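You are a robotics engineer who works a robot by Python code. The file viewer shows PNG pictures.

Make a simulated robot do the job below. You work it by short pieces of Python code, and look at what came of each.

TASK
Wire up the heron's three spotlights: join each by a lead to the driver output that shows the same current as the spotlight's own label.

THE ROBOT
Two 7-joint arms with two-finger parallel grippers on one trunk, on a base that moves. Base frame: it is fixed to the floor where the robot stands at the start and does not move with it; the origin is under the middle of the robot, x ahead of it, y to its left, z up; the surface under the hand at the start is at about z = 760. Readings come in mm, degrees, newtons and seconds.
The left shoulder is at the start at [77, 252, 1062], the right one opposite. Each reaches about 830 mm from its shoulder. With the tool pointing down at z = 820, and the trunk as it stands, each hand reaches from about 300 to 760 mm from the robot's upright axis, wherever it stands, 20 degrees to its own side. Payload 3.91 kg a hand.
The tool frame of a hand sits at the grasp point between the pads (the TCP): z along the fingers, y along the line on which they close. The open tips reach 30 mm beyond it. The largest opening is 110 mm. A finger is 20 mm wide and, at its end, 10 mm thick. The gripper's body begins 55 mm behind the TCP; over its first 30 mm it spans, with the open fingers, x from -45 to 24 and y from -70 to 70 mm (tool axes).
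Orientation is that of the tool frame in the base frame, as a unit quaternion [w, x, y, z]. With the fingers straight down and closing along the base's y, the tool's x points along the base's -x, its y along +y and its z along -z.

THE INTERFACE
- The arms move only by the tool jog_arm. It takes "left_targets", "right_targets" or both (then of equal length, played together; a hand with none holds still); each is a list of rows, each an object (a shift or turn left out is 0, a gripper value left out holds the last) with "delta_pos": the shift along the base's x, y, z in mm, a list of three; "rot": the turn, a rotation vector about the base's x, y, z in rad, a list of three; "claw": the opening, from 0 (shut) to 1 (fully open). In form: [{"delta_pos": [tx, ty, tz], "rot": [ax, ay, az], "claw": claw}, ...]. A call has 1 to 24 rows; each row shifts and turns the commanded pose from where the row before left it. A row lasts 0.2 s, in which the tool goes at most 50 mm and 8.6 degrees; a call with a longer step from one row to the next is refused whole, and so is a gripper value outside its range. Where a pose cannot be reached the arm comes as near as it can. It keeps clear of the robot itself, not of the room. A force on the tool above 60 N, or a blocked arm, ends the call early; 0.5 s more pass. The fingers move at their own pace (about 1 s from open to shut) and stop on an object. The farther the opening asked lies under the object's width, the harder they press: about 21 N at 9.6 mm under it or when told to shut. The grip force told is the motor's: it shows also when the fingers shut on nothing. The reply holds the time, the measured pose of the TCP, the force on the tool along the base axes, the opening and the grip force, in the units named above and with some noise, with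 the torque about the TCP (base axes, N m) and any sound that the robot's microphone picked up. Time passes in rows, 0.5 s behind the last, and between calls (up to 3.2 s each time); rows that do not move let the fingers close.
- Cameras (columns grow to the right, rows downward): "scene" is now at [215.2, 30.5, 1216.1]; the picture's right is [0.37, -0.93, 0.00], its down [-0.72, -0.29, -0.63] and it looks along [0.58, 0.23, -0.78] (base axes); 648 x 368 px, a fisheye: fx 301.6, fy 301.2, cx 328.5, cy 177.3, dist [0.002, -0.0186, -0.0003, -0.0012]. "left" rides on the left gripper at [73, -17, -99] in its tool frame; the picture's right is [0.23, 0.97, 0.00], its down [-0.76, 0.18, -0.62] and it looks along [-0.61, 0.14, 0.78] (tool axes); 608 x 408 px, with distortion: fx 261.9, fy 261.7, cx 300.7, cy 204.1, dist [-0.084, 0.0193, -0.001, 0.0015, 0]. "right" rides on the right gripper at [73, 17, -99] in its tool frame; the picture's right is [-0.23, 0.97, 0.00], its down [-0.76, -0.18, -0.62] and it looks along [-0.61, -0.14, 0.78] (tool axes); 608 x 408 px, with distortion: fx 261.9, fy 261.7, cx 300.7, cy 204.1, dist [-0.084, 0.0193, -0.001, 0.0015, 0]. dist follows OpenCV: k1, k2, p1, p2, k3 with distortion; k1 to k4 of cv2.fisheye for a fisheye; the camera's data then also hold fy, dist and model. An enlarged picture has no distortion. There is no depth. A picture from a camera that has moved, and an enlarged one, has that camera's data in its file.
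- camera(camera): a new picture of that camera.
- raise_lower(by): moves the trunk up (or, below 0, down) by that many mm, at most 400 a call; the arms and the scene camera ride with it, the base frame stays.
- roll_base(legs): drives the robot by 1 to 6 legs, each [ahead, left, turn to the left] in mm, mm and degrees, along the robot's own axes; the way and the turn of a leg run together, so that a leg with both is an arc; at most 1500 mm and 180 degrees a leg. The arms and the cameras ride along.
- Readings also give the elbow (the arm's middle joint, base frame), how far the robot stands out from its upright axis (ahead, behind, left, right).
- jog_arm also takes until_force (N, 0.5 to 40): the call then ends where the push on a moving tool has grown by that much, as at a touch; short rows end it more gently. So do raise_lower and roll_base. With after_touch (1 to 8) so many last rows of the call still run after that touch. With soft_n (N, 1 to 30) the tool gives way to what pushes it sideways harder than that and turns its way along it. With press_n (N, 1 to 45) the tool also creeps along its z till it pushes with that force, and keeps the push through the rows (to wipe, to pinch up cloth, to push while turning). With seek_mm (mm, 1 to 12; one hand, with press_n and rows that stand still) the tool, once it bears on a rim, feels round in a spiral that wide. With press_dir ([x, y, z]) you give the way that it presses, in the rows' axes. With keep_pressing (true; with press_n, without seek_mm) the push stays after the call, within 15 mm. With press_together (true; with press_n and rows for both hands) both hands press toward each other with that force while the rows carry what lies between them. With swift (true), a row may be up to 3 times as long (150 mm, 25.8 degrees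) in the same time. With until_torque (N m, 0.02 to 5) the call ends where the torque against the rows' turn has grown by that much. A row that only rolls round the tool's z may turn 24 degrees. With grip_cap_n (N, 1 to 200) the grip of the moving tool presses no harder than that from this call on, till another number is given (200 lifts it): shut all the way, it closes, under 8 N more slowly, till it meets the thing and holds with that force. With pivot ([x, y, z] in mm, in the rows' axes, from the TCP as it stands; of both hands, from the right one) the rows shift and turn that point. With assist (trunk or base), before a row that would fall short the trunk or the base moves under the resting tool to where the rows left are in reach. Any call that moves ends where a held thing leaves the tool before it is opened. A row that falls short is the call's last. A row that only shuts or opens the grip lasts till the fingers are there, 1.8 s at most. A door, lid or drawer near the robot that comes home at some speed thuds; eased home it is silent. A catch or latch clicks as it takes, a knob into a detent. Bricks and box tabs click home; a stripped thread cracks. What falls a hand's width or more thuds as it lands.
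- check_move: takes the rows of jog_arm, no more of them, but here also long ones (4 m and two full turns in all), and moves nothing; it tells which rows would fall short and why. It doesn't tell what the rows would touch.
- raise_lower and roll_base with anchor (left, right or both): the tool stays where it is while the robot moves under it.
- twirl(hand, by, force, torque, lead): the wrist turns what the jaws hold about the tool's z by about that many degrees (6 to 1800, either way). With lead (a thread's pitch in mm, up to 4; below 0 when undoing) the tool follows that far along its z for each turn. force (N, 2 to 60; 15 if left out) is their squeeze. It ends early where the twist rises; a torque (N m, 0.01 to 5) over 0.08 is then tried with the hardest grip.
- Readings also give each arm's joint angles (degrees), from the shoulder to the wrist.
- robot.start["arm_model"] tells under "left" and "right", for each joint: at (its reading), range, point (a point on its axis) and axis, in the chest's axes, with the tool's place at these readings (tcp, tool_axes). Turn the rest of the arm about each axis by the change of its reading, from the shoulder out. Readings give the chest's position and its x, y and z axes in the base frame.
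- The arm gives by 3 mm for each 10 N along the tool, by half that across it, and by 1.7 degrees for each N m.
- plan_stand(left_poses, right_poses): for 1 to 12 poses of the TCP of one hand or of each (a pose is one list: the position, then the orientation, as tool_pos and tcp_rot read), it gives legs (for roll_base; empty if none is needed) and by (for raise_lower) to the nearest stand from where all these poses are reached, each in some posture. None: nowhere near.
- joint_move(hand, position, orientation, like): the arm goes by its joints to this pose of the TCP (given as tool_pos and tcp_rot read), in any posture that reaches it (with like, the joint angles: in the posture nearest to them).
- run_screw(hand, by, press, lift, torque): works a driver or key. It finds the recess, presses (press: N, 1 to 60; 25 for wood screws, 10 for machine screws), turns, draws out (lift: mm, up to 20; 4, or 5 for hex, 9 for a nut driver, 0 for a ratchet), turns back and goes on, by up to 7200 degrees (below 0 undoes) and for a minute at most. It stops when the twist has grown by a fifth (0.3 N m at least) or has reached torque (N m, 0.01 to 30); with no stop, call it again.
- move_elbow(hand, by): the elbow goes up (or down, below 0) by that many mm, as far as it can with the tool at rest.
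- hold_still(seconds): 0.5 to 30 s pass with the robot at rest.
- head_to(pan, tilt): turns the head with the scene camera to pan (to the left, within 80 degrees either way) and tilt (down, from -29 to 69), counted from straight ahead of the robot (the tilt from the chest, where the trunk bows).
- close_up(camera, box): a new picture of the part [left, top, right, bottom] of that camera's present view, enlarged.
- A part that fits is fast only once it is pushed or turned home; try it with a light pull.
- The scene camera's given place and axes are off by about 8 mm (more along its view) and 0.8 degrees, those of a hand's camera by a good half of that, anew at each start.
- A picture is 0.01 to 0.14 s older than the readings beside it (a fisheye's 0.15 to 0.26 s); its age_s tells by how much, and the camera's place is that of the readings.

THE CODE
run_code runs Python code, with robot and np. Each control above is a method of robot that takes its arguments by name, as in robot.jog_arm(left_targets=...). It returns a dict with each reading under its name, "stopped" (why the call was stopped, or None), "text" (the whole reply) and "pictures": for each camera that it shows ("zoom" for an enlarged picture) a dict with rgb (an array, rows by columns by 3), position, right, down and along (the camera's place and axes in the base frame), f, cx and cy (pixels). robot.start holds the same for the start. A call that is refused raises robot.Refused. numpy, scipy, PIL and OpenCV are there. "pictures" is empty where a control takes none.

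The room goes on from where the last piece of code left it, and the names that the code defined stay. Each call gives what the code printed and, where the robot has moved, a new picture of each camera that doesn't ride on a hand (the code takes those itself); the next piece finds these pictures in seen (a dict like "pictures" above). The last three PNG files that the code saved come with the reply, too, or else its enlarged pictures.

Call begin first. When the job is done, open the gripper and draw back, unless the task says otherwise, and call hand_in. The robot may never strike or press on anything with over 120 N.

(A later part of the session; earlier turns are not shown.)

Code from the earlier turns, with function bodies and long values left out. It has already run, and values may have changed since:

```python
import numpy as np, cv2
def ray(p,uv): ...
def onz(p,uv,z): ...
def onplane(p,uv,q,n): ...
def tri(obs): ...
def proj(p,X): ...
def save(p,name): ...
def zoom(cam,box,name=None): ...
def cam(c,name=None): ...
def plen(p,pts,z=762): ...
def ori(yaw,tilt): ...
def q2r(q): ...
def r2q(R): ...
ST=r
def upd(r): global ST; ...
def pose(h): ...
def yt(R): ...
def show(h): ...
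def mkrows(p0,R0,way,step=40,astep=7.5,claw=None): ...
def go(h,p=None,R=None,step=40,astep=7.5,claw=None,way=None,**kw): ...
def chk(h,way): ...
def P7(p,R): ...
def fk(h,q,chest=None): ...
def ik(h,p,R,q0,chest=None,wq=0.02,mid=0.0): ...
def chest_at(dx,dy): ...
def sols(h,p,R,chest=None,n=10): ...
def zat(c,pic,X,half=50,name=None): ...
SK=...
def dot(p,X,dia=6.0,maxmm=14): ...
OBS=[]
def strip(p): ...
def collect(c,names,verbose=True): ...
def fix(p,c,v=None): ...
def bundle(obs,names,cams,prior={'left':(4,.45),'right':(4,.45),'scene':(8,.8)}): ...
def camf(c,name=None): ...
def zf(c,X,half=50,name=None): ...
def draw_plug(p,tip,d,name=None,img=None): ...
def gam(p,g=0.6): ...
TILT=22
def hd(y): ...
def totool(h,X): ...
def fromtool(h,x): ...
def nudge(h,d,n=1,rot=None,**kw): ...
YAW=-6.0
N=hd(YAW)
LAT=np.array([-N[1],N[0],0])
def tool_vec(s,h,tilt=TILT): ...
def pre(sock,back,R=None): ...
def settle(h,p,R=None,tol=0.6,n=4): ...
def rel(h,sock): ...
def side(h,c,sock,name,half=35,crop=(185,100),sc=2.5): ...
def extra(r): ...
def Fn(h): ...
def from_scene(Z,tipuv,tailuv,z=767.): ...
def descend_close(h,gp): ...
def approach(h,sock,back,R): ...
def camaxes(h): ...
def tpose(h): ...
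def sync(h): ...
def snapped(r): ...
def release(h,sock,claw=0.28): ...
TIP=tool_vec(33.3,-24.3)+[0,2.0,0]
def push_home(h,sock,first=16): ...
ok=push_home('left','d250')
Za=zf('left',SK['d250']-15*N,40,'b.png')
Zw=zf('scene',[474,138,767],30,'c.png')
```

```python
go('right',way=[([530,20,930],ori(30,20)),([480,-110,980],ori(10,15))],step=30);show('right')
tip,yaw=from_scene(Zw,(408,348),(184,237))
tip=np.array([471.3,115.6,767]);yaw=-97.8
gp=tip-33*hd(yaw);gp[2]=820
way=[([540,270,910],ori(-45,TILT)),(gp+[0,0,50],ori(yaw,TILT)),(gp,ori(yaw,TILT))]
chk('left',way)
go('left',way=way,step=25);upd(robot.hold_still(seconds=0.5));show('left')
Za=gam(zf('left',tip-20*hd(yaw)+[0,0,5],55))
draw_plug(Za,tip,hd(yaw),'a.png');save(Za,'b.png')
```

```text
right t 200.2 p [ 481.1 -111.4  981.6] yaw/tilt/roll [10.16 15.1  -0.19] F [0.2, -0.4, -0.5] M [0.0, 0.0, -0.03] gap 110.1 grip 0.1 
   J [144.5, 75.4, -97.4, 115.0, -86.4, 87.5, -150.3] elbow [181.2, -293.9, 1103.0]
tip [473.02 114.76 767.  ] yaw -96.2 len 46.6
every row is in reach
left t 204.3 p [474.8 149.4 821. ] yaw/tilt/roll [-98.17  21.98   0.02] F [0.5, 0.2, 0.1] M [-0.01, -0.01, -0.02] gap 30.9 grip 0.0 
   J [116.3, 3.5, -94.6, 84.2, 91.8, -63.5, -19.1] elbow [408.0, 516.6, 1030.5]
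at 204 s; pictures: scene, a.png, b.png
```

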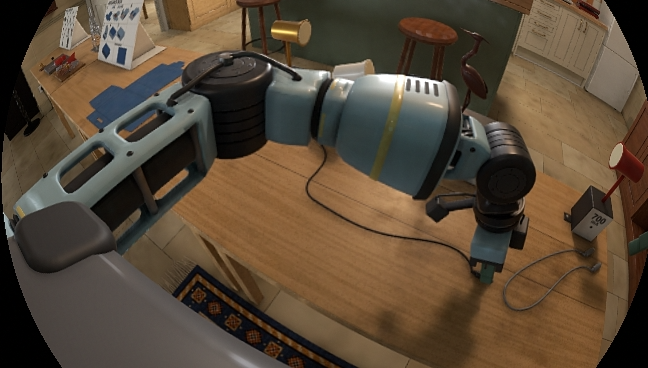

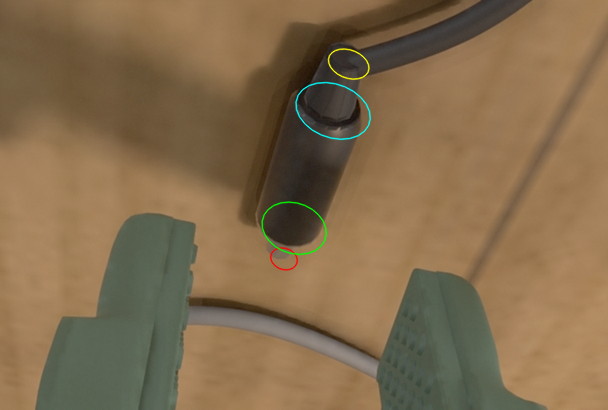

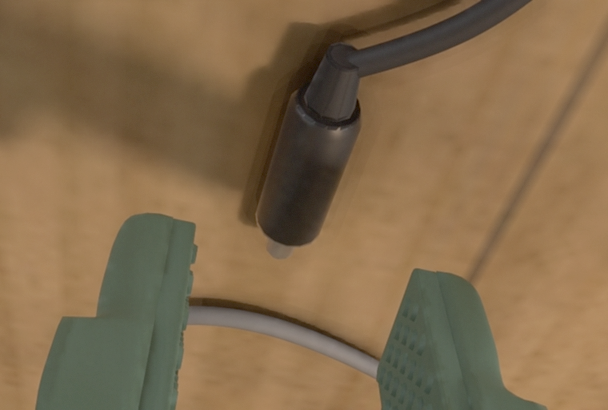

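```python
tip,yaw=from_scene(Za,(279,250),(341,55))
gp=tip-33.3*hd(yaw);gp[2]=800
go('left',gp,ori(yaw,TILT),step=8);upd(robot.hold_still(seconds=0.5))
descend_close('left',gp)
T0=totool('left',tip);A0=pose('left')[1].inv().apply(hd(yaw));print(T0,A0)
nudge('left',[0,0,35],4);show('left')
Zb=gam(zf('left',fromtool('left',[-3,0,28]),40))
draw_plug(Zb,fromtool('left',T0),pose('left')[1].apply(A0),'b.png')
Zs=gam(zf('scene',fromtool('left',[-3,0,28]),27));draw_plug(Zs,fromtool('left',T0),pose('left')[1].apply(A0),'c.png');
```

```text
tip [470.3  117.85 767.  ] yaw -97.7 len 45.1
STOPPED: stopped in row 5 (left hand): the force on the tool changed by as much as was asked; the commanded pose now lies on the row's line, as far along as the tool got
left t 208.2 p [475.1 151.5 790.2] yaw/tilt/roll [-97.86  21.99  -0.04] F [0.5, 0.1, 0.1] M [0.02, 0.03, 0.0] gap 30.9 grip 0.3 
   J [113.4, 3.4, -96.0, 82.8, 89.5, -61.7, -19.7] elbow [406.1, 518.9, 1012.1]
left t 210.3 p [475.5 151.  790.2] yaw/tilt/roll [-97.86  21.99  -0.04] F [0.4, 0.0, -0.2] M [0.0, 0.01, -0.03] gap 10.7 grip 21.2 
   J [113.4, 3.3, -95.9, 82.6, 89.5, -61.7, -19.8] elbow [406.1, 514.5, 1007.3]
[-22.42  -0.6   34.07] [-0.93  0.    0.37]
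left t 211.4 p [476.7 150.6 827. ] yaw/tilt/roll [-97.86  21.99  -0.04] F [-0.6, -0.9, -0.5] M [-0.01, -0.02, 0.01] gap 10.7 grip 21.1 
   J [116.1, 3.8, -93.3, 84.4, 91.2, -64.8, -18.6] elbow [407.1, 515.2, 1028.8]
at 211 s; pictures: scene, b.png, c.png
```

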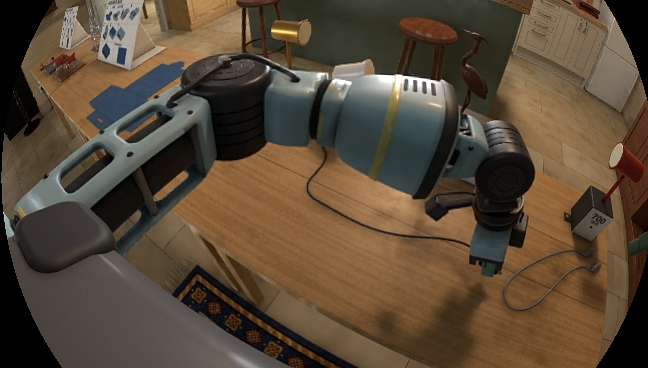

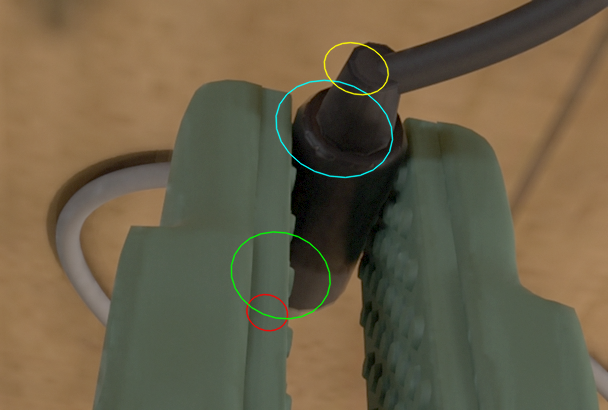

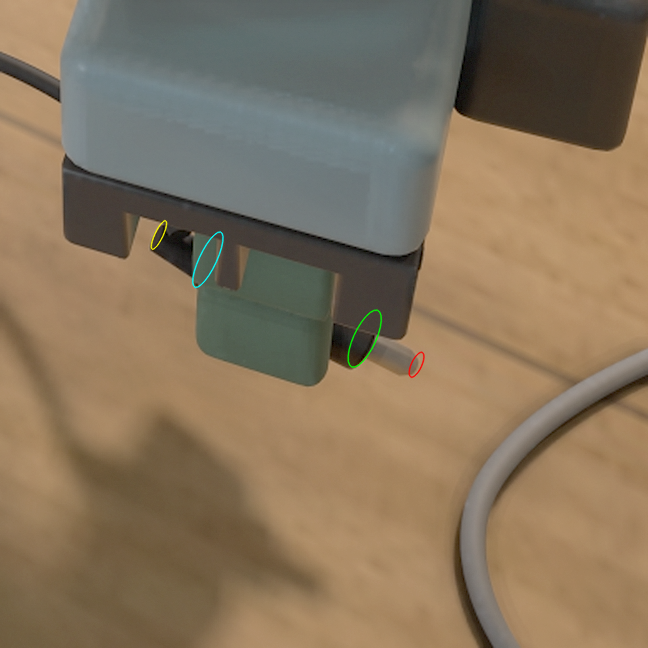

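```python
TIP=tool_vec(33.0,-24.3)+[0,2.0,0];AX=tool_vec(1,0)+[0,0.008,0]
way=[([500,180,860],ori(-80,TILT)),([560,235,865],ori(-25,TILT)),([590,248,850],ori(-6,TILT))]
p,R=pre('d500',25,ori(YAW-0.5,21.8))
chk('left',way+[(p,R)])
go('left',way=way+[(p,R)],step=15,astep=5);upd(robot.hold_still(seconds=0.5));show('left');rel('left','d500')
ways=[([530,-10,920],ori(25,22)),([565,40,865],ori(40,28))]
chk('right',ways);go('right',way=ways,step=30);upd(robot.hold_still(seconds=0.5));show('right');rel('left','d500')
Rp=camf('right','c.png')
side('left','right','d500','a.png');Za=zf('left',fromtool('left',TIP-12*AX),40);draw_plug(gam(Za),fromtool('left',TIP),pose('left')[1].apply(AX),'b.png');
```

```text
every row is in reach
left t 216.8 p [627.8 247.7 825.1] yaw/tilt/roll [-6.21 21.95 -0.08] F [0.1, -0.6, -1.1] M [-0.01, 0.02, 0.01] gap 10.9 grip 20.8 
   J [119.3, 4.3, -98.1, 70.9, 70.2, -71.2, 65.3] elbow [412.6, 523.3, 1048.7]
tip along/lat/up [-24.23   0.44  -0.07] axis yaw,pitch [ 0.25 -0.05] F [ 0.16 -0.59 -1.1 ] gap 10.9
every row is in reach
right t 219.3 p [565.   41.9 864.8] yaw/tilt/roll [40.18 28.13  0.07] F [0.4, -0.3, -0.2] M [0.01, -0.02, -0.03] gap 110.1 grip 0.0 
   J [122.2, 56.2, -98.6, 107.8, -98.7, 54.8, -165.9] elbow [285.7, -236.7, 1075.7]
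tip along/lat/up [-23.92  -0.11  -0.55] axis yaw,pitch [ 0.39 -0.19] F [-0.03  0.3  -0.2 ] gap 10.9
at 219 s; pictures: scene, c.png, a.png, b.png
```

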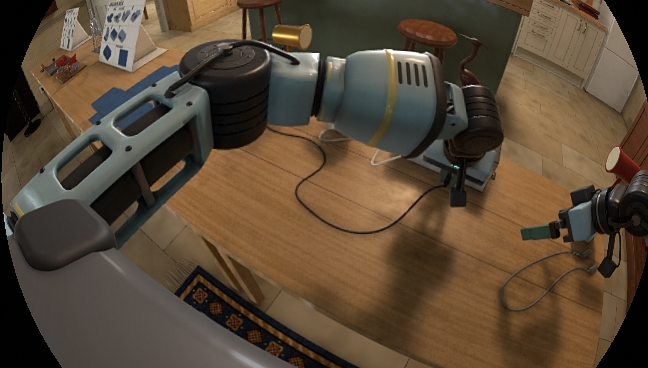

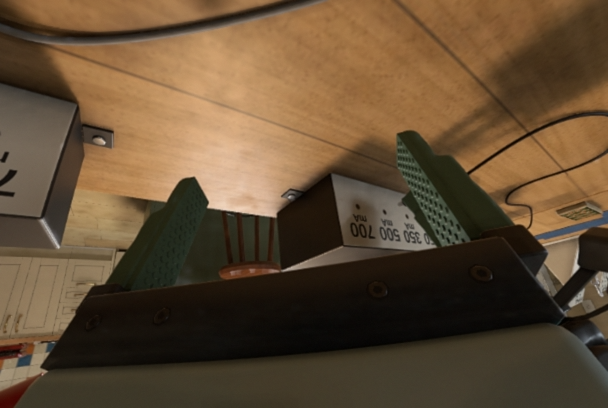

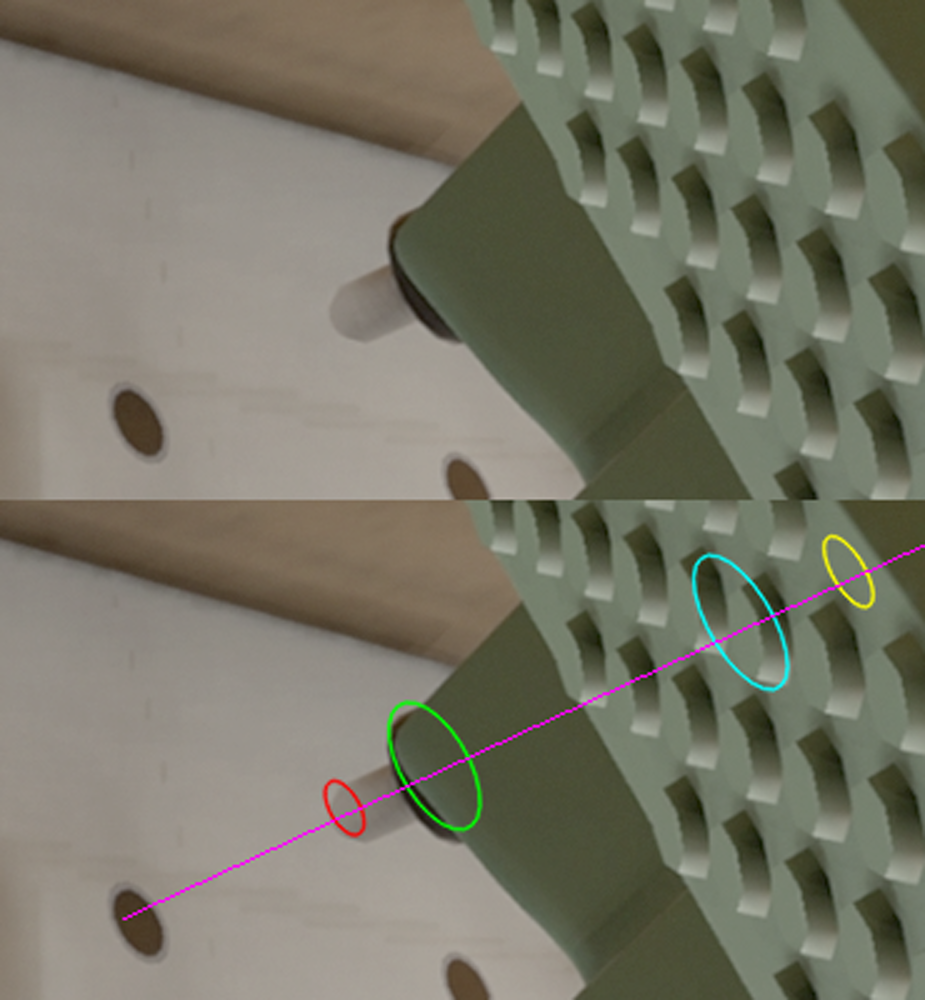

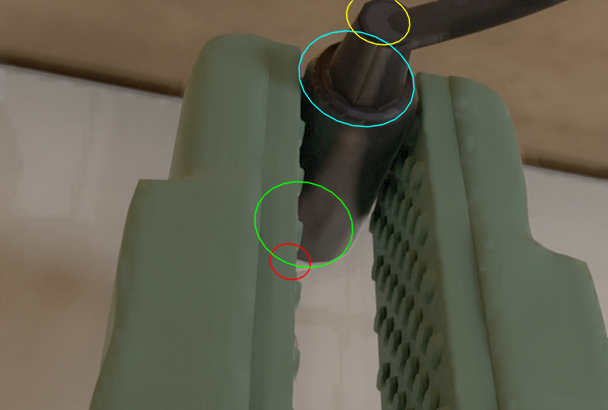

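```python
nudge('left',19*N+[0,0,0.7],5);upd(robot.hold_still(seconds=0.5));rel('left','d500')
side('left','right','d500','a.png');Za=zf('left',fromtool('left',TIP),35);save(gam(Za),'b.png');print(proj(Za,SK['d500']),proj(Za,fromtool('left',TIP)))
```

```text
tip along/lat/up [-5.21  0.79 -0.64] axis yaw,pitch [ 0.36 -0.16] F [-0.06  0.6   0.3 ] gap 10.9
[291.54 233.13] [308.31 206.13]
at 221 s; pictures: scene, a.png, b.png
```

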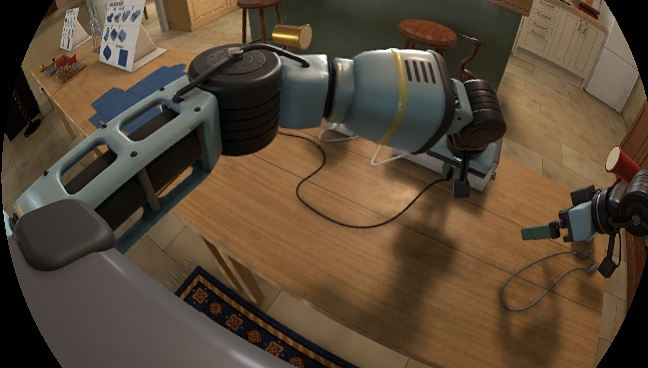

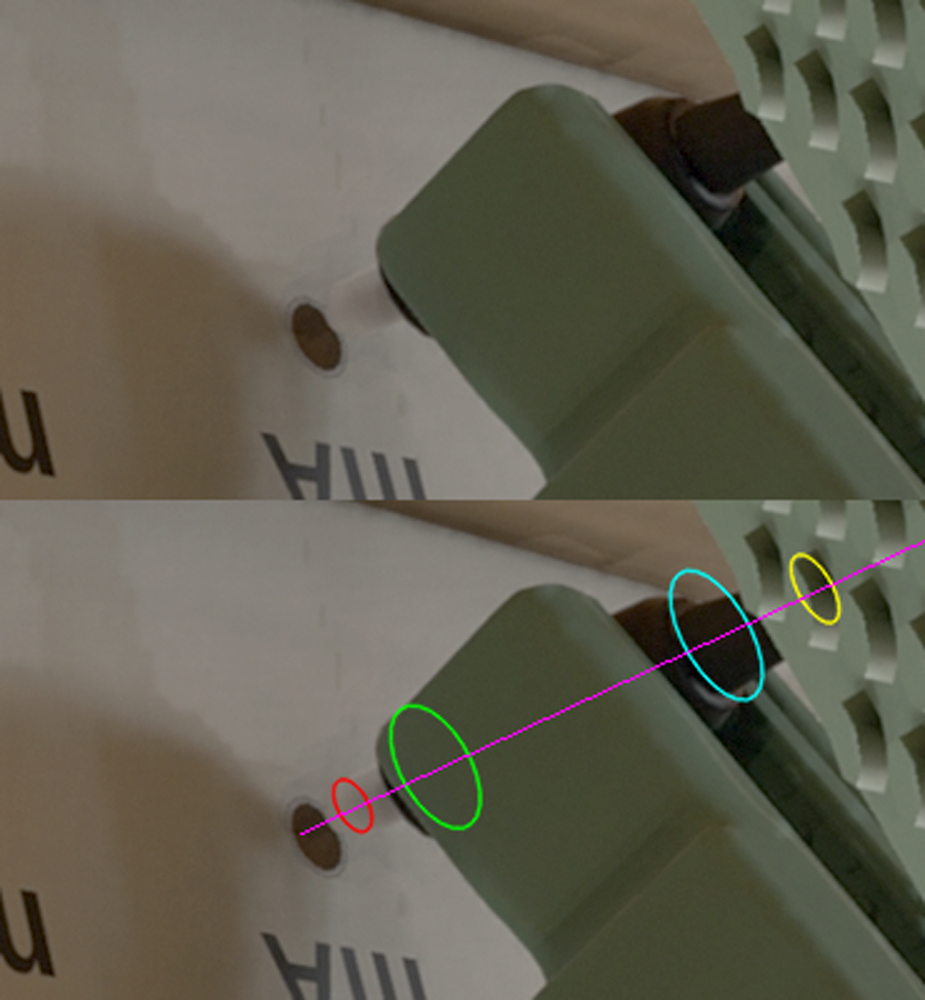

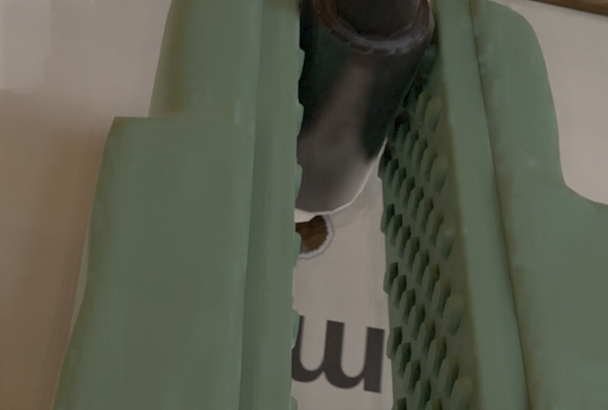

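```python
nudge('left',0.8*LAT+0.5*N+[0,0,0.9],2)
ok=push_home('left','d500');print(ok)
side('left','right','d500','a.png');Za=zf('left',fromtool('left',TIP),35);save(gam(Za),'b.png')
```

```text
STOPPED: stopped in row 10 (left hand): the force on the tool changed by as much as was asked; the commanded pose now lies on the row's line, as far along as the tool got
   >> ["stopped in row 10 (left hand): the force on the tool changed by as much as was asked; the commanded pose now lies on the row's line, as far along as the tool got"]
tip along/lat/up [2.38 1.29 0.76] axis yaw,pitch [ 0.14 -0.86] F [ 0.2   0.02 -0.9 ] gap 10.9
tip along/lat/up [2.5  1.43 0.89] axis yaw,pitch [ 0.12 -0.29] F [-2.18 -0.33 -1.3 ] gap 10.9
tip along/lat/up [2.77 1.36 0.89] axis yaw,pitch [ 0.12 -0.63] F [-7.26 -0.76 -0.4 ] gap 10.9
tip along/lat/up [2.95 1.54 0.89] axis yaw,pitch [ 0.14 -0.64] F [-8.64 -0.1  -0.2 ] gap 10.9
tip along/lat/up [3.22 0.82 1.75] axis yaw,pitch [ 0.03 -0.88] F [-9.67  0.19 -1.8 ] gap 10.9
tip along/lat/up [5.7  1.14 1.95] axis yaw,pitch [ 0.14 -0.88] F [-9.29 -0.57 -1.  ] gap 10.9
   >> ['heard: snap']
tip along/lat/up [6.97 0.57 0.45] axis yaw,pitch [ 0.14 -0.88] F [-9.16 -0.86 -2.  ] gap 10.9
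tip along/lat/up [ 7.16  0.76 -0.05] axis yaw,pitch [ 0.3  -0.89] F [-10.41   1.42  -1.4 ] gap 10.9
tip along/lat/up [ 7.17  0.65 -0.08] axis yaw,pitch [ 0.16 -1.11] F [-15.98   2.84  -1.6 ] gap 10.9
True
at 229 s; pictures: scene, a.png, b.png
```

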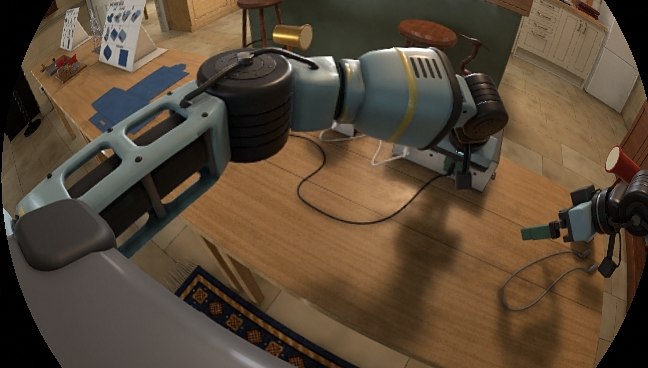

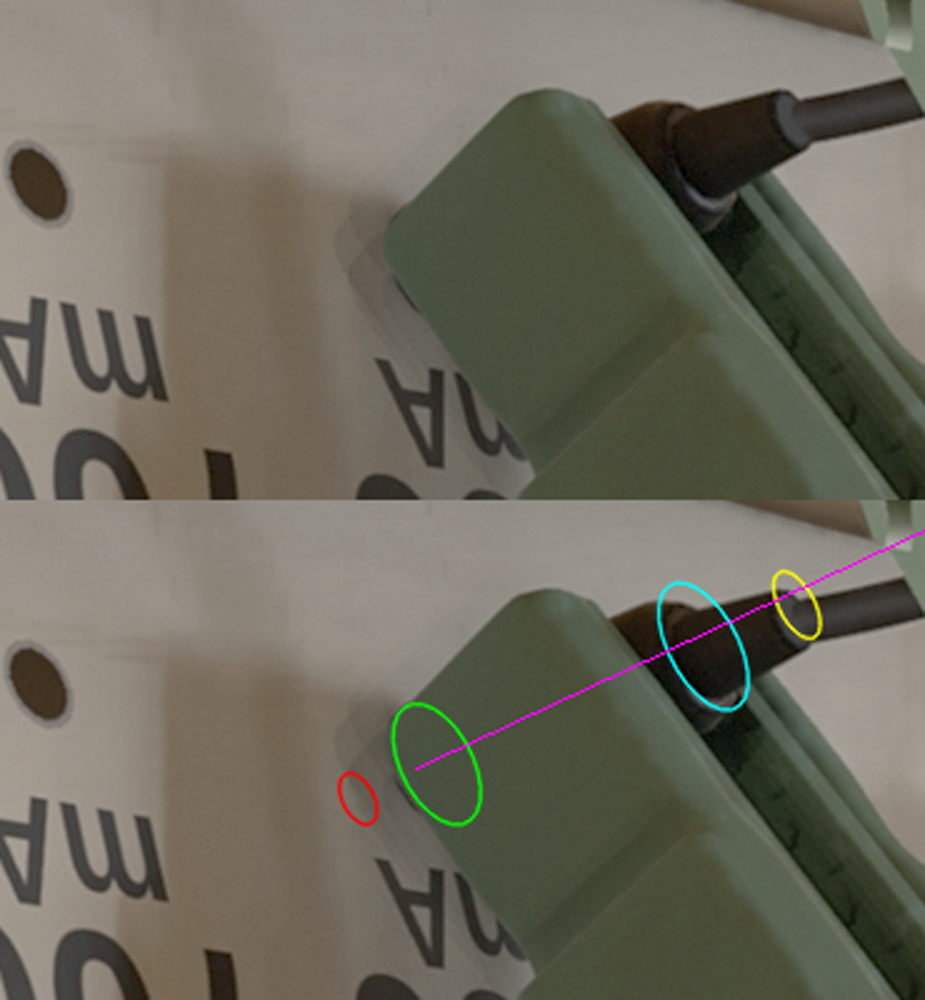

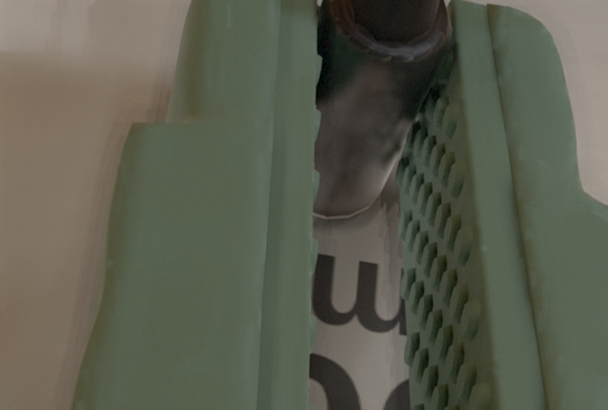

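```python
release('left','d500')
Zr=zf('right',SK['d500']-15*N,30,'a.png');Za=zf('left',SK['d500']-15*N,40,'b.png')
print(ST['chest position'],ST['chest axes'],ST['trunk travel left (down, up)'])
```

```text
tip along/lat/up [ 7.2   0.81 -0.11] axis yaw,pitch [ 0.28 -1.  ] F [-14.81   1.26  -0.2 ] gap 10.9
tip along/lat/up [7.21 0.8  0.03] axis yaw,pitch [ 0.27 -0.75] F [-10.66   0.99   0.7 ] gap 10.9
tip along/lat/up [ 7.11  0.73 -0.07] axis yaw,pitch [ 0.25 -0.75] F [-4.84 -0.81 -1.7 ] gap 10.9
tip along/lat/up [ 7.21  0.79 -0.04] axis yaw,pitch [ 0.36 -0.52] F [-4.96  0.28 -1.8 ] gap 10.9
tip along/lat/up [ 7.15  0.83 -0.08] axis yaw,pitch [ 0.25 -0.41] F [-0.25 -1.43 -2.7 ] gap 10.9
tip along/lat/up [7.15 0.79 0.05] axis yaw,pitch [ 0.28 -0.19] F [ 2.71  0.08 -2.3 ] gap 10.9
tip along/lat/up [ 7.15  0.85 -0.08] axis yaw,pitch [ 0.39 -0.41] F [ 0.38  0.24 -2.8 ] gap 10.9
tip along/lat/up [6.89 0.52 0.52] axis yaw,pitch [ 0.39 -0.41] F [-0.59 -0.16  0.3 ] gap 31.0
left t 238.1 p [608.8 250.6 892. ] yaw/tilt/roll [-6.11 21.82 -0.22] F [0.1, 0.3, 1.2] M [-0.01, -0.01, 0.02] gap 31.0 grip 0.0 
   J [124.1, 7.2, -93.5, 78.3, 72.9, -78.3, 67.3] elbow [408.1, 539.3, 1082.5]
[58.2, 273.3, 1081.0] [[0.8501, 0.0012, -0.5266], [-0.0015, 1.0, -0.0001], [0.5266, 0.0009, 0.8501]] [-332.0, 182.0]
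at 238 s; pictures: scene, a.png, b.png
```

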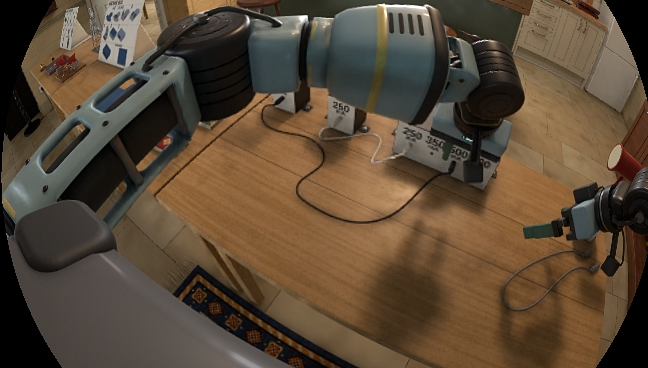

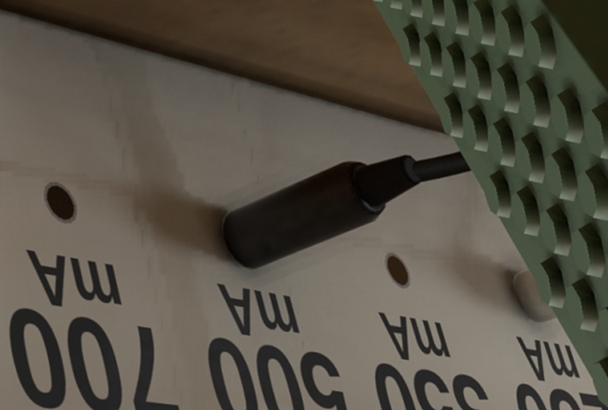

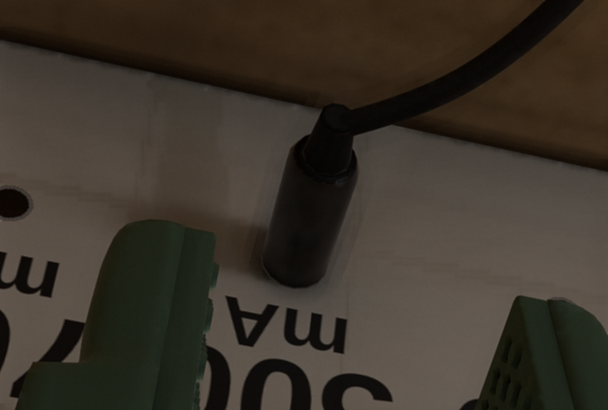

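```python
go('left',way=[([540,330,960],ori(-20,20)),([480,480,1000],ori(-20,15))],step=30);show('left')
upd(robot.head_to(pan=-30,tilt=48))
SK['s700']=SK['d700']-310*LAT;print(SK['s700']);names=list(SK)
for p,R in (([540,-20,880],ori(-10,28)),([530,-110,870],ori(-5,30)),([540,-100,900],ori(-40,10))):
    r=go('right',p,R,claw=0.6,step=30);upd(robot.hold_still(seconds=0.5));show('right')
    Rp=collect('right',['s700','d700'])
collect('scene',['s700','d700','d350'])
Zs=zf('scene',[630,-120,810],45,'a.png');Zr=zf('right',[630,-120,800],90,'b.png');save(Rp,'c.png')
```

```text
left t 240.7 p [478.6 480.  998.1] yaw/tilt/roll [-20.68  15.06   0.06] F [-0.3, 0.0, 0.6] M [0.01, 0.03, -0.05] gap 31.0 grip 0.1 
   J [132.8, 51.5, -81.5, 119.6, 93.2, -91.5, 48.0] elbow [304.0, 772.8, 1112.7]
[ 647.38 -114.86  801.11]
right t 244.6 p [540.8 -19.7 879.4] yaw/tilt/roll [-9.91 28.23  0.13] F [0.5, 0.0, 0.3] M [0.02, -0.03, -0.01] gap 66.1 grip 0.0 
   J [124.9, 60.1, -97.7, 118.9, -118.1, 75.5, -106.5] elbow [270.7, -250.0, 1074.8]
[('s700', np.float64(3.4), [5.4, 6.7]), ('d700', np.float64(4.9), [5.3, 8.7])]
right t 246.4 p [ 530.4 -109.3  869.6] yaw/tilt/roll [-5.2  29.93  0.08] F [-0.5, 0.2, 0.6] M [0.0, 0.0, -0.01] gap 66.1 grip 0.0 
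   J [125.0, 75.0, -97.5, 118.5, -116.0, 66.4, -125.0] elbow [193.9, -291.4, 1061.3]
[('s700', np.float64(1.8), [5.8, 6.7])]
right t 248.4 p [ 539.5 -101.4  901.9] yaw/tilt/roll [-39.58   9.85  -0.24] F [-0.4, -0.4, 0.2] M [0.0, 0.01, -0.01] gap 66.1 grip 0.1 
   J [127.3, 61.6, -92.7, 102.0, -97.0, 89.9, -100.1] elbow [264.2, -255.1, 1081.9]
[]
[('s700', np.float64(11.4), [4.7, 6.9]), ('d700', np.float64(9.5), [5.2, 7.3]), ('d350', np.float64(12.1), [5.1, 7.8])]
at 248 s; pictures: scene, a.png, b.png, c.png
```

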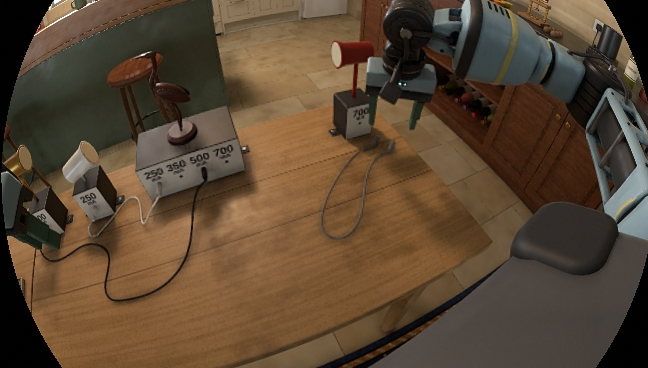

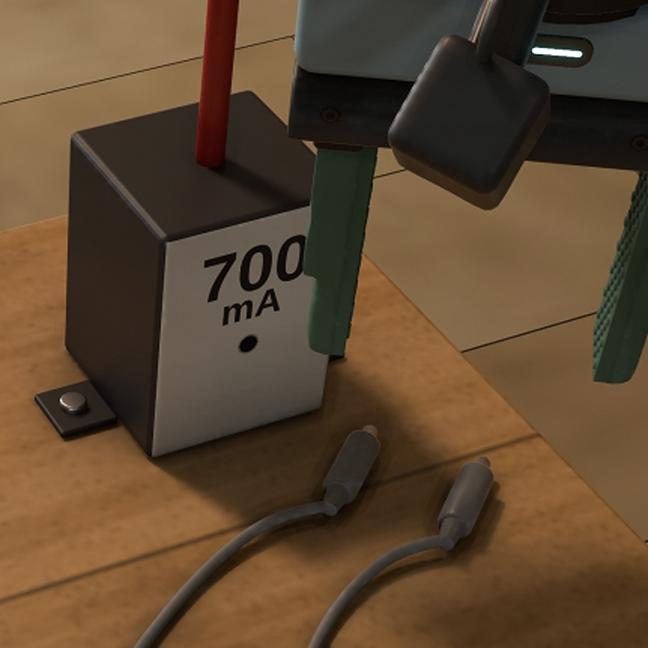

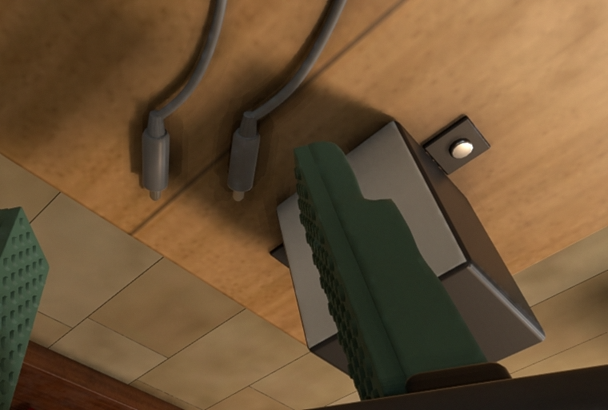

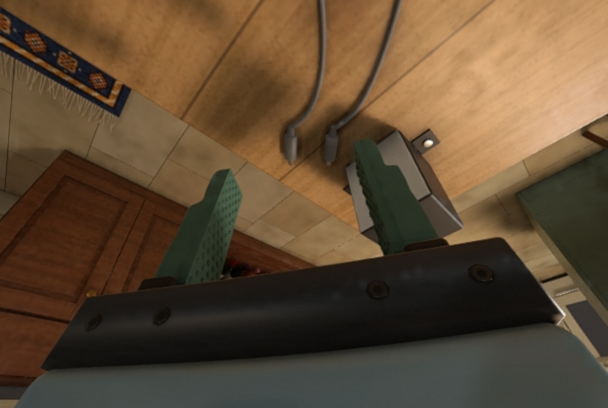

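```python
ob=[(fix(p,c),uv) for c,n,p,uv in OBS if n=='s700' and c=='right'];print(tri(ob))
for p,uv in ob: print(onplane(p,uv,SK['d700'],N), onz(p,uv,800.5))
bl=onz(Zr,(396,121),761);print('front-left bottom',bl)
print('front-left top',onplane(Zr,(470,262),bl,N),'front-right top',onplane(Zr,(310,348),bl,N),'front-right bottom',onz(Zr,(277,207),761))
print('rear-left top',onplane(Zr,(546,340),bl,LAT))
g1=from_scene(Zr,(238,198),(250,114));g2=from_scene(Zr,(154,196),(156,114))
```

```text
(array([ 646.99, -107.95,  803.56]), [0.92, 0.92])
[ 648.05 -108.52  803.97] [ 653.75 -112.    800.5 ]
[ 648.1  -107.99  801.97] [ 650.98 -108.38  800.5 ]
front-left bottom [657.22 -77.81 761.  ]
front-left top [657.19 -78.11 848.72] front-right top [ 650.1  -145.49  847.75] front-right bottom [ 649.3  -144.71  761.  ]
rear-left top [721.82 -84.6  850.66]
tip [ 625.43 -148.7   767.  ] yaw -54.3 len 45.5
tip [ 591.81 -171.44  767.  ] yaw -55.2 len 44.0
at 248 s; pictures: none, as the robot has not moved
```

```python
SK['s700']=np.array([652.3,-109.3,800.5])
tip,yaw=g1;ctr=tip-23*hd(yaw);hy=-32
gp=ctr-10.5*hd(hy);gp[2]=825
way=[(gp+[-15,0,50],ori(hy,TILT)),(gp,ori(hy,TILT))]
chk('right',way)
go('right',way=way,step=12,claw=0.3);upd(robot.hold_still(seconds=0.5));show('right')
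Za=gam(zf('right',ctr+[0,0,5],55))
draw_plug(Za,tip,hd(yaw),'a.png');save(Za,'b.png')
Zs=zf('scene',[630,-110,830],45,'c.png')
```

```text
every row is in reach
right t 251.5 p [ 601.4 -123.7  823.3] yaw/tilt/roll [-32.19  22.17   0.52] F [1.3, 0.0, -0.6] M [-0.01, 0.01, 0.0] gap 32.7 grip 0.0 
   J [120.1, 57.8, -98.1, 94.1, -113.3, 72.8, -106.0] elbow [279.3, -240.4, 1050.3]
at 252 s; pictures: scene, a.png, b.png, c.png
```

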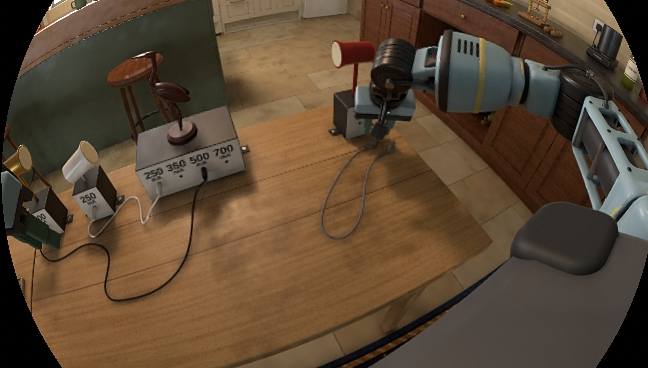

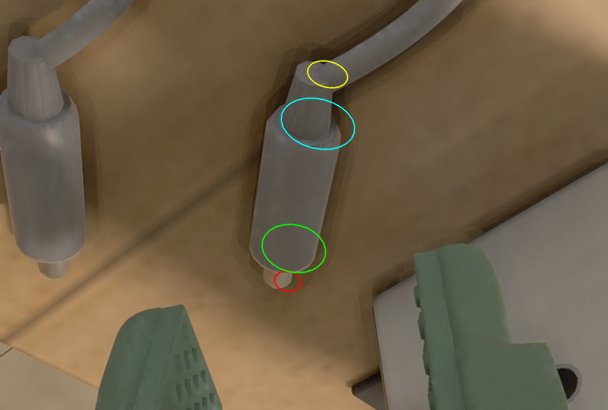

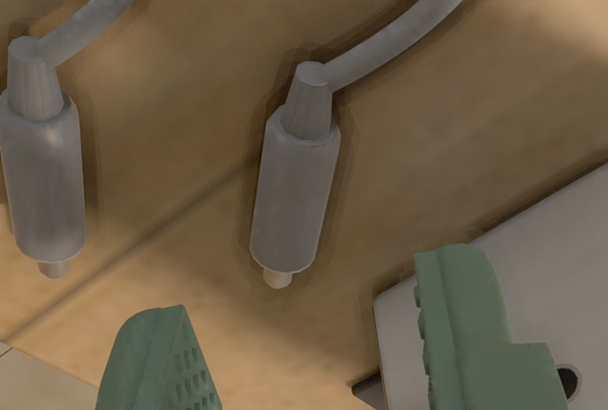

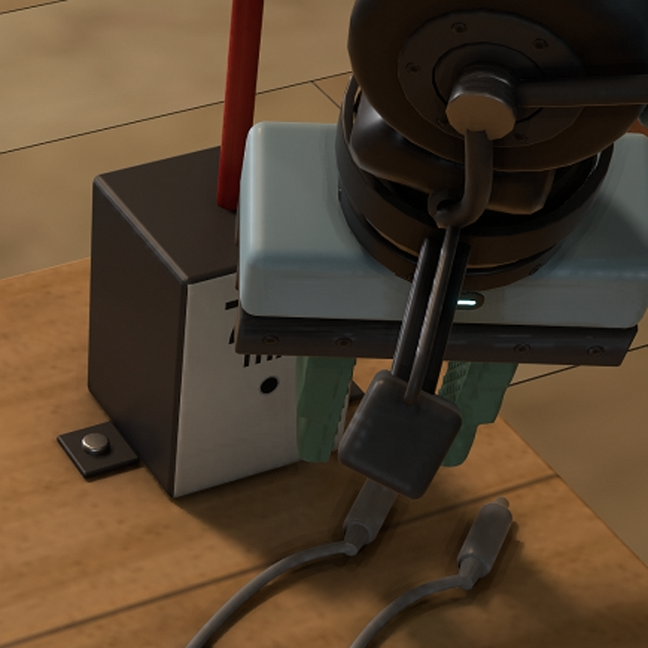

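```python
tip,yaw=from_scene(Za,(278,281),(312,73),767.5);ctr=tip-23*hd(yaw)
gp=ctr-10.5*hd(hy);gp[2]=797
go('right',gp,ori(hy,TILT),step=4,until_force=4);upd(robot.hold_still(seconds=0.5));show('right');print(gp)
Za=gam(zf('right',ctr,50),0.7);draw_plug(Za,tip,hd(yaw),'a.png')
Zs=zf('scene',[630,-110,820],40,'c.png')
print(totool('right',ctr))
```

```text
tip [ 623.71 -149.44  767.5 ] yaw -53.7 len 45.9
right t 253.9 p [ 602.1 -125.9  794.8] yaw/tilt/roll [-32.21  22.25  -0.18] F [-0.5, -0.3, -0.7] M [-0.05, 0.02, 0.01] gap 32.7 grip 0.0 
   J [117.3, 56.9, -98.8, 92.5, -115.2, 70.2, -105.3] elbow [279.7, -240.9, 1042.1]
[ 601.18 -125.34  797.  ]
[ 1.61  0.1  28.84]
at 254 s; pictures: scene, a.png, c.png
```

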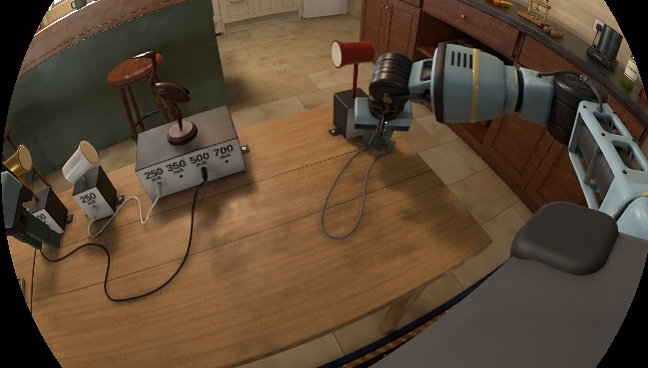

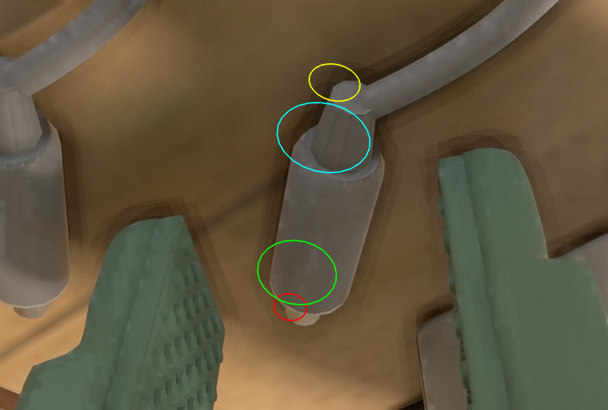

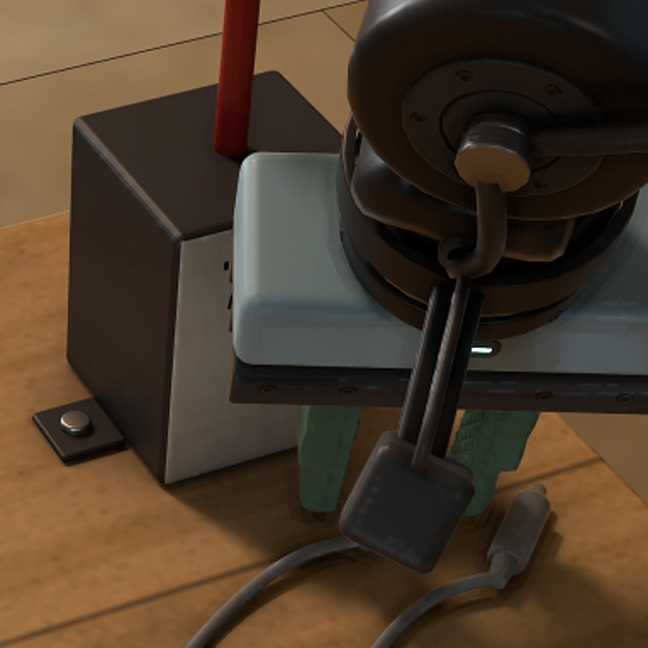

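```python
h='right'
nudge(h,1.0*np.array([-np.sin(np.radians(hy)),np.cos(np.radians(hy)),0]))
r=upd(robot.jog_arm(right_targets=[{'delta_pos':[0,0,-0.8]}]*10,until_force=2.5));show(h)
r=upd(robot.hold_still(seconds=0.5))
if ST[h+'_force'][2]>1.0: nudge(h,[0,0,0.8])
for c in (0.22,0.18,0.14): upd(robot.jog_arm(right_targets=[{'claw':c}]))
upd(robot.jog_arm(right_targets=[{'claw':0.0},{}, {}]));show(h)
Za=gam(zf(h,fromtool(h,[-3,0,28]),40),0.7);save(Za,'a.png')
nudge(h,[-5,0,15],3);nudge(h,[-35,5,30],4);show(h)
TIP=tool_vec(33.5,-24.3)+[0,0,0];AX=tool_vec(1,0)
Zb=gam(zf(h,fromtool(h,[-3,0,28]),40),0.7)
draw_plug(Zb,fromtool(h,TIP),pose(h)[1].apply(AX),'b.png');
```

```text
STOPPED: stopped in row 10 (right hand): the force on the tool changed by as much as was asked; the commanded pose now lies on the row's line, as far along as the tool got
right t 256.9 p [ 603.  -123.6  791.5] yaw/tilt/roll [-32.35  22.27  -0.15] F [-0.4, -0.2, 0.1] M [-0.02, 0.02, -0.03] gap 32.7 grip 0.0 
   J [116.7, 56.6, -98.9, 92.3, -115.6, 69.9, -104.9] elbow [285.9, -239.3, 1040.7]
right t 261.8 p [ 602.1 -124.3  790.8] yaw/tilt/roll [-31.95  21.75  -0.13] F [0.3, 0.1, -0.3] M [-0.01, -0.02, -0.01] gap 11.0 grip 19.5 
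   J [116.8, 56.8, -98.8, 92.0, -114.9, 69.8, -106.0] elbow [282.9, -238.7, 1042.1]
right t 264.0 p [ 561.9 -121.   837.2] yaw/tilt/roll [-31.95  21.75  -0.13] F [0.7, 0.1, -1.0] M [0.03, -0.03, -0.02] gap 11.0 grip 19.7 
   J [120.6, 63.2, -96.7, 104.0, -114.0, 76.7, -103.1] elbow [253.9, -262.9, 1054.1]
at 264 s; pictures: scene, a.png, b.png
```

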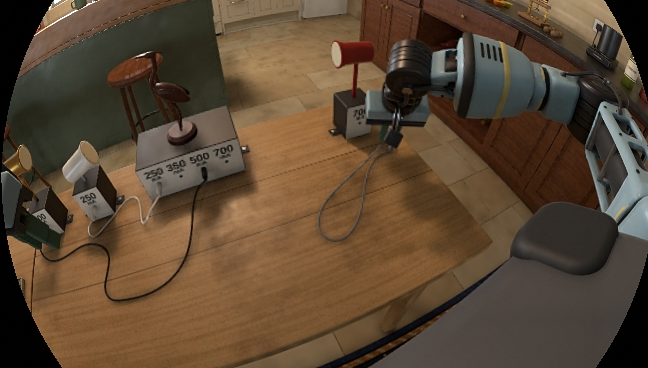

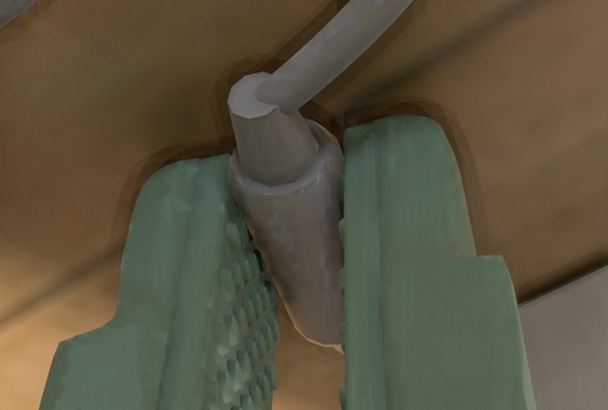

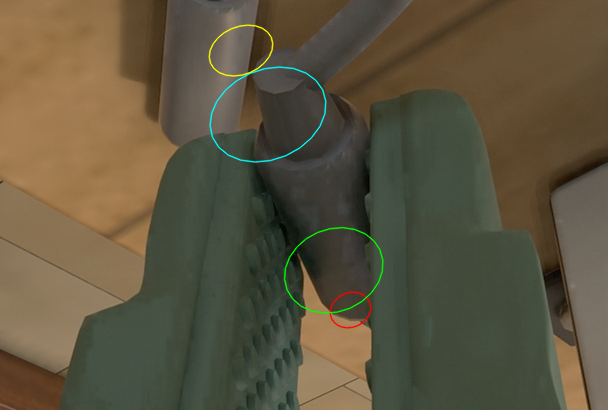

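```python
TIP=tool_vec(34.5,-24.0)+[0,3.3,0];AX=tool_vec(1,0)
way=[([560,-60,880],ori(-25,TILT)),([565,100,890],ori(-10,TILT)),([585,198,855],ori(-6,TILT))]
p,R=pre('d700',25,ori(YAW,21.8))
chk('right',way+[(p,R)])
go('right',way=way+[(p,R)],step=15,astep=5);upd(robot.hold_still(seconds=0.5));show('right');rel('right','d700')
upd(robot.head_to(pan=0,tilt=48))
ways=[([540,450,920],ori(-50,22)),([580,420,865],ori(-68,26))]
chk('left',ways);go('left',way=ways,step=30,claw=1.0);upd(robot.hold_still(seconds=1.0));show('left');rel('right','d700')
Lp=camf('left','c.png')
side('right','left','d700','a.png');Za=zf('right',fromtool('right',TIP-12*AX),40);draw_plug(gam(Za),fromtool('right',TIP),pose('right')[1].apply(AX),'b.png');
```

```text
every row is in reach
right t 271.0 p [620.3 197.5 824. ] yaw/tilt/roll [-6.09 22.06 -0.1 ] F [-0.2, 0.4, 0.7] M [-0.04, -0.01, 0.0] gap 11.0 grip 19.4 
   J [118.0, 19.9, -95.6, 85.7, -114.9, 76.9, -103.8] elbow [398.0, -61.9, 1040.4]
tip along/lat/up [-25.05   1.03  -1.08] axis yaw,pitch [-0.09  0.06] F [-0.24  0.38  0.7 ] gap 11.0
every row is in reach
left t 275.5 p [576.8 420.2 864.9] yaw/tilt/roll [-67.99  25.9    0.04] F [0.0, -0.1, 0.5] M [0.02, -0.01, -0.01] gap 109.9 grip 0.1 
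   J [114.9, 42.2, -84.5, 96.5, 91.4, -66.1, -15.5] elbow [341.3, 731.0, 1032.5]
tip along/lat/up [-25.99  -0.58   0.52] axis yaw,pitch [-0.09  0.06] F [-0.21  0.08  0.  ] gap 11.0
at 275 s; pictures: scene, c.png, a.png, b.png
```

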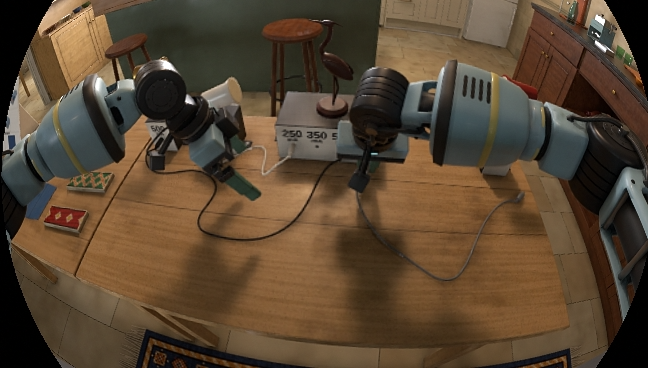

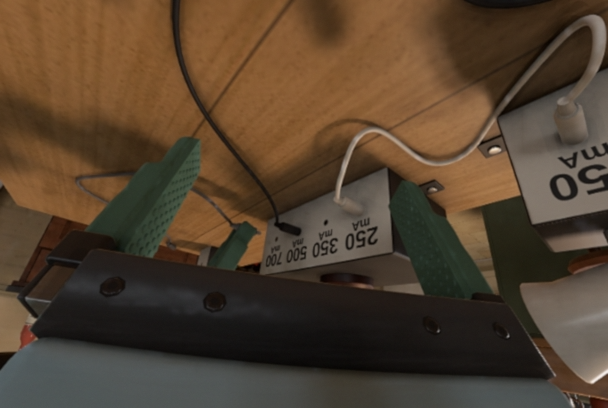

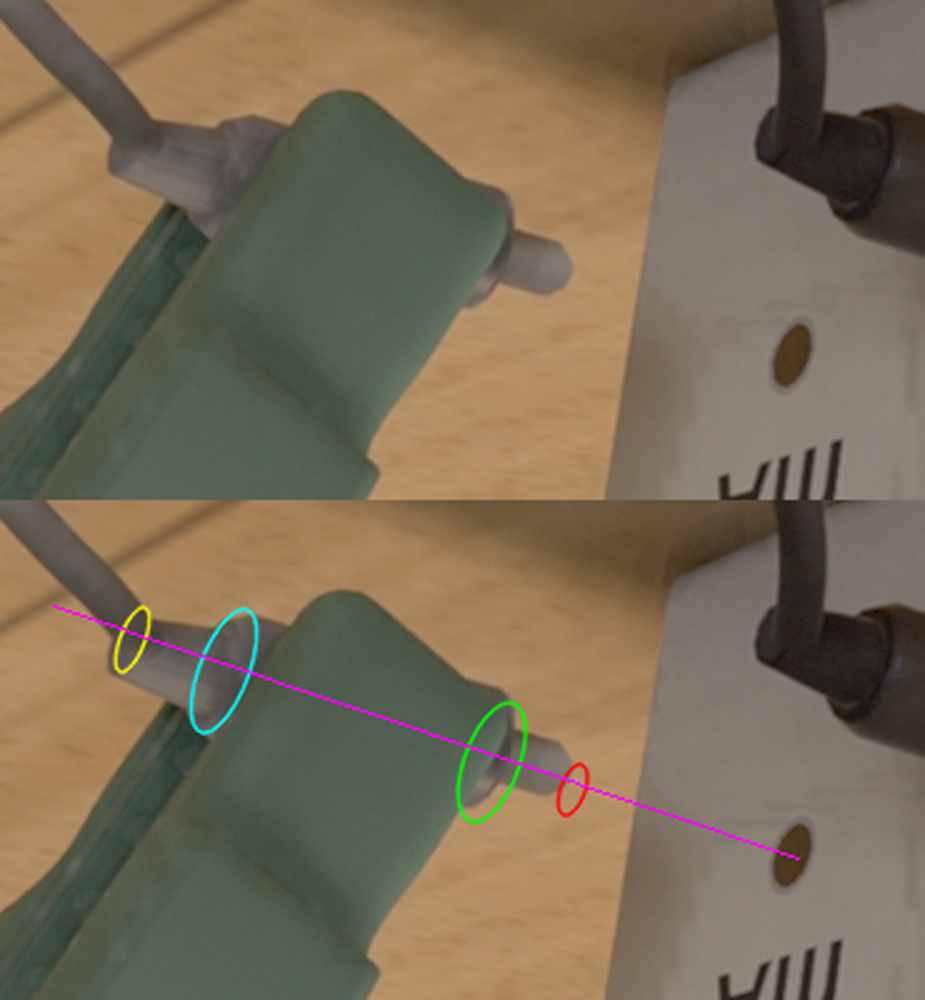

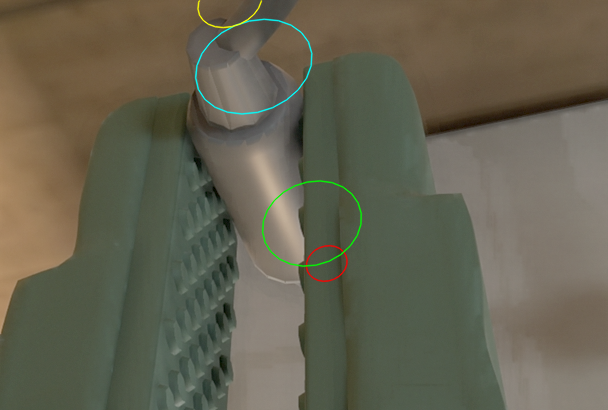

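```python
TIP=tool_vec(33.5,-25.3)+[0,2.3,0];AX=tool_vec(1,-0.055)
p0,R0=pose('right');t0=fromtool('right',TIP);R=ori(YAW+0.3,25)
p=t0+20.5*N+[0,0,0.8]+0.8*LAT-R.apply(TIP)
go('right',p,R,step=4);upd(robot.hold_still(seconds=0.5));rel('right','d700')
side('right','left','d700','a.png');Za=zf('right',fromtool('right',TIP),35);save(gam(Za),'b.png');print(proj(Za,SK['d700']),proj(Za,fromtool('right',TIP)))
```

```text
tip along/lat/up [-5.   -1.19 -0.6 ] axis yaw,pitch [ 0.4  -0.29] F [-0.49  0.85  0.4 ] gap 11.0
[325.   231.79] [305.28 207.11]
at 277 s; pictures: scene, a.png, b.png
```

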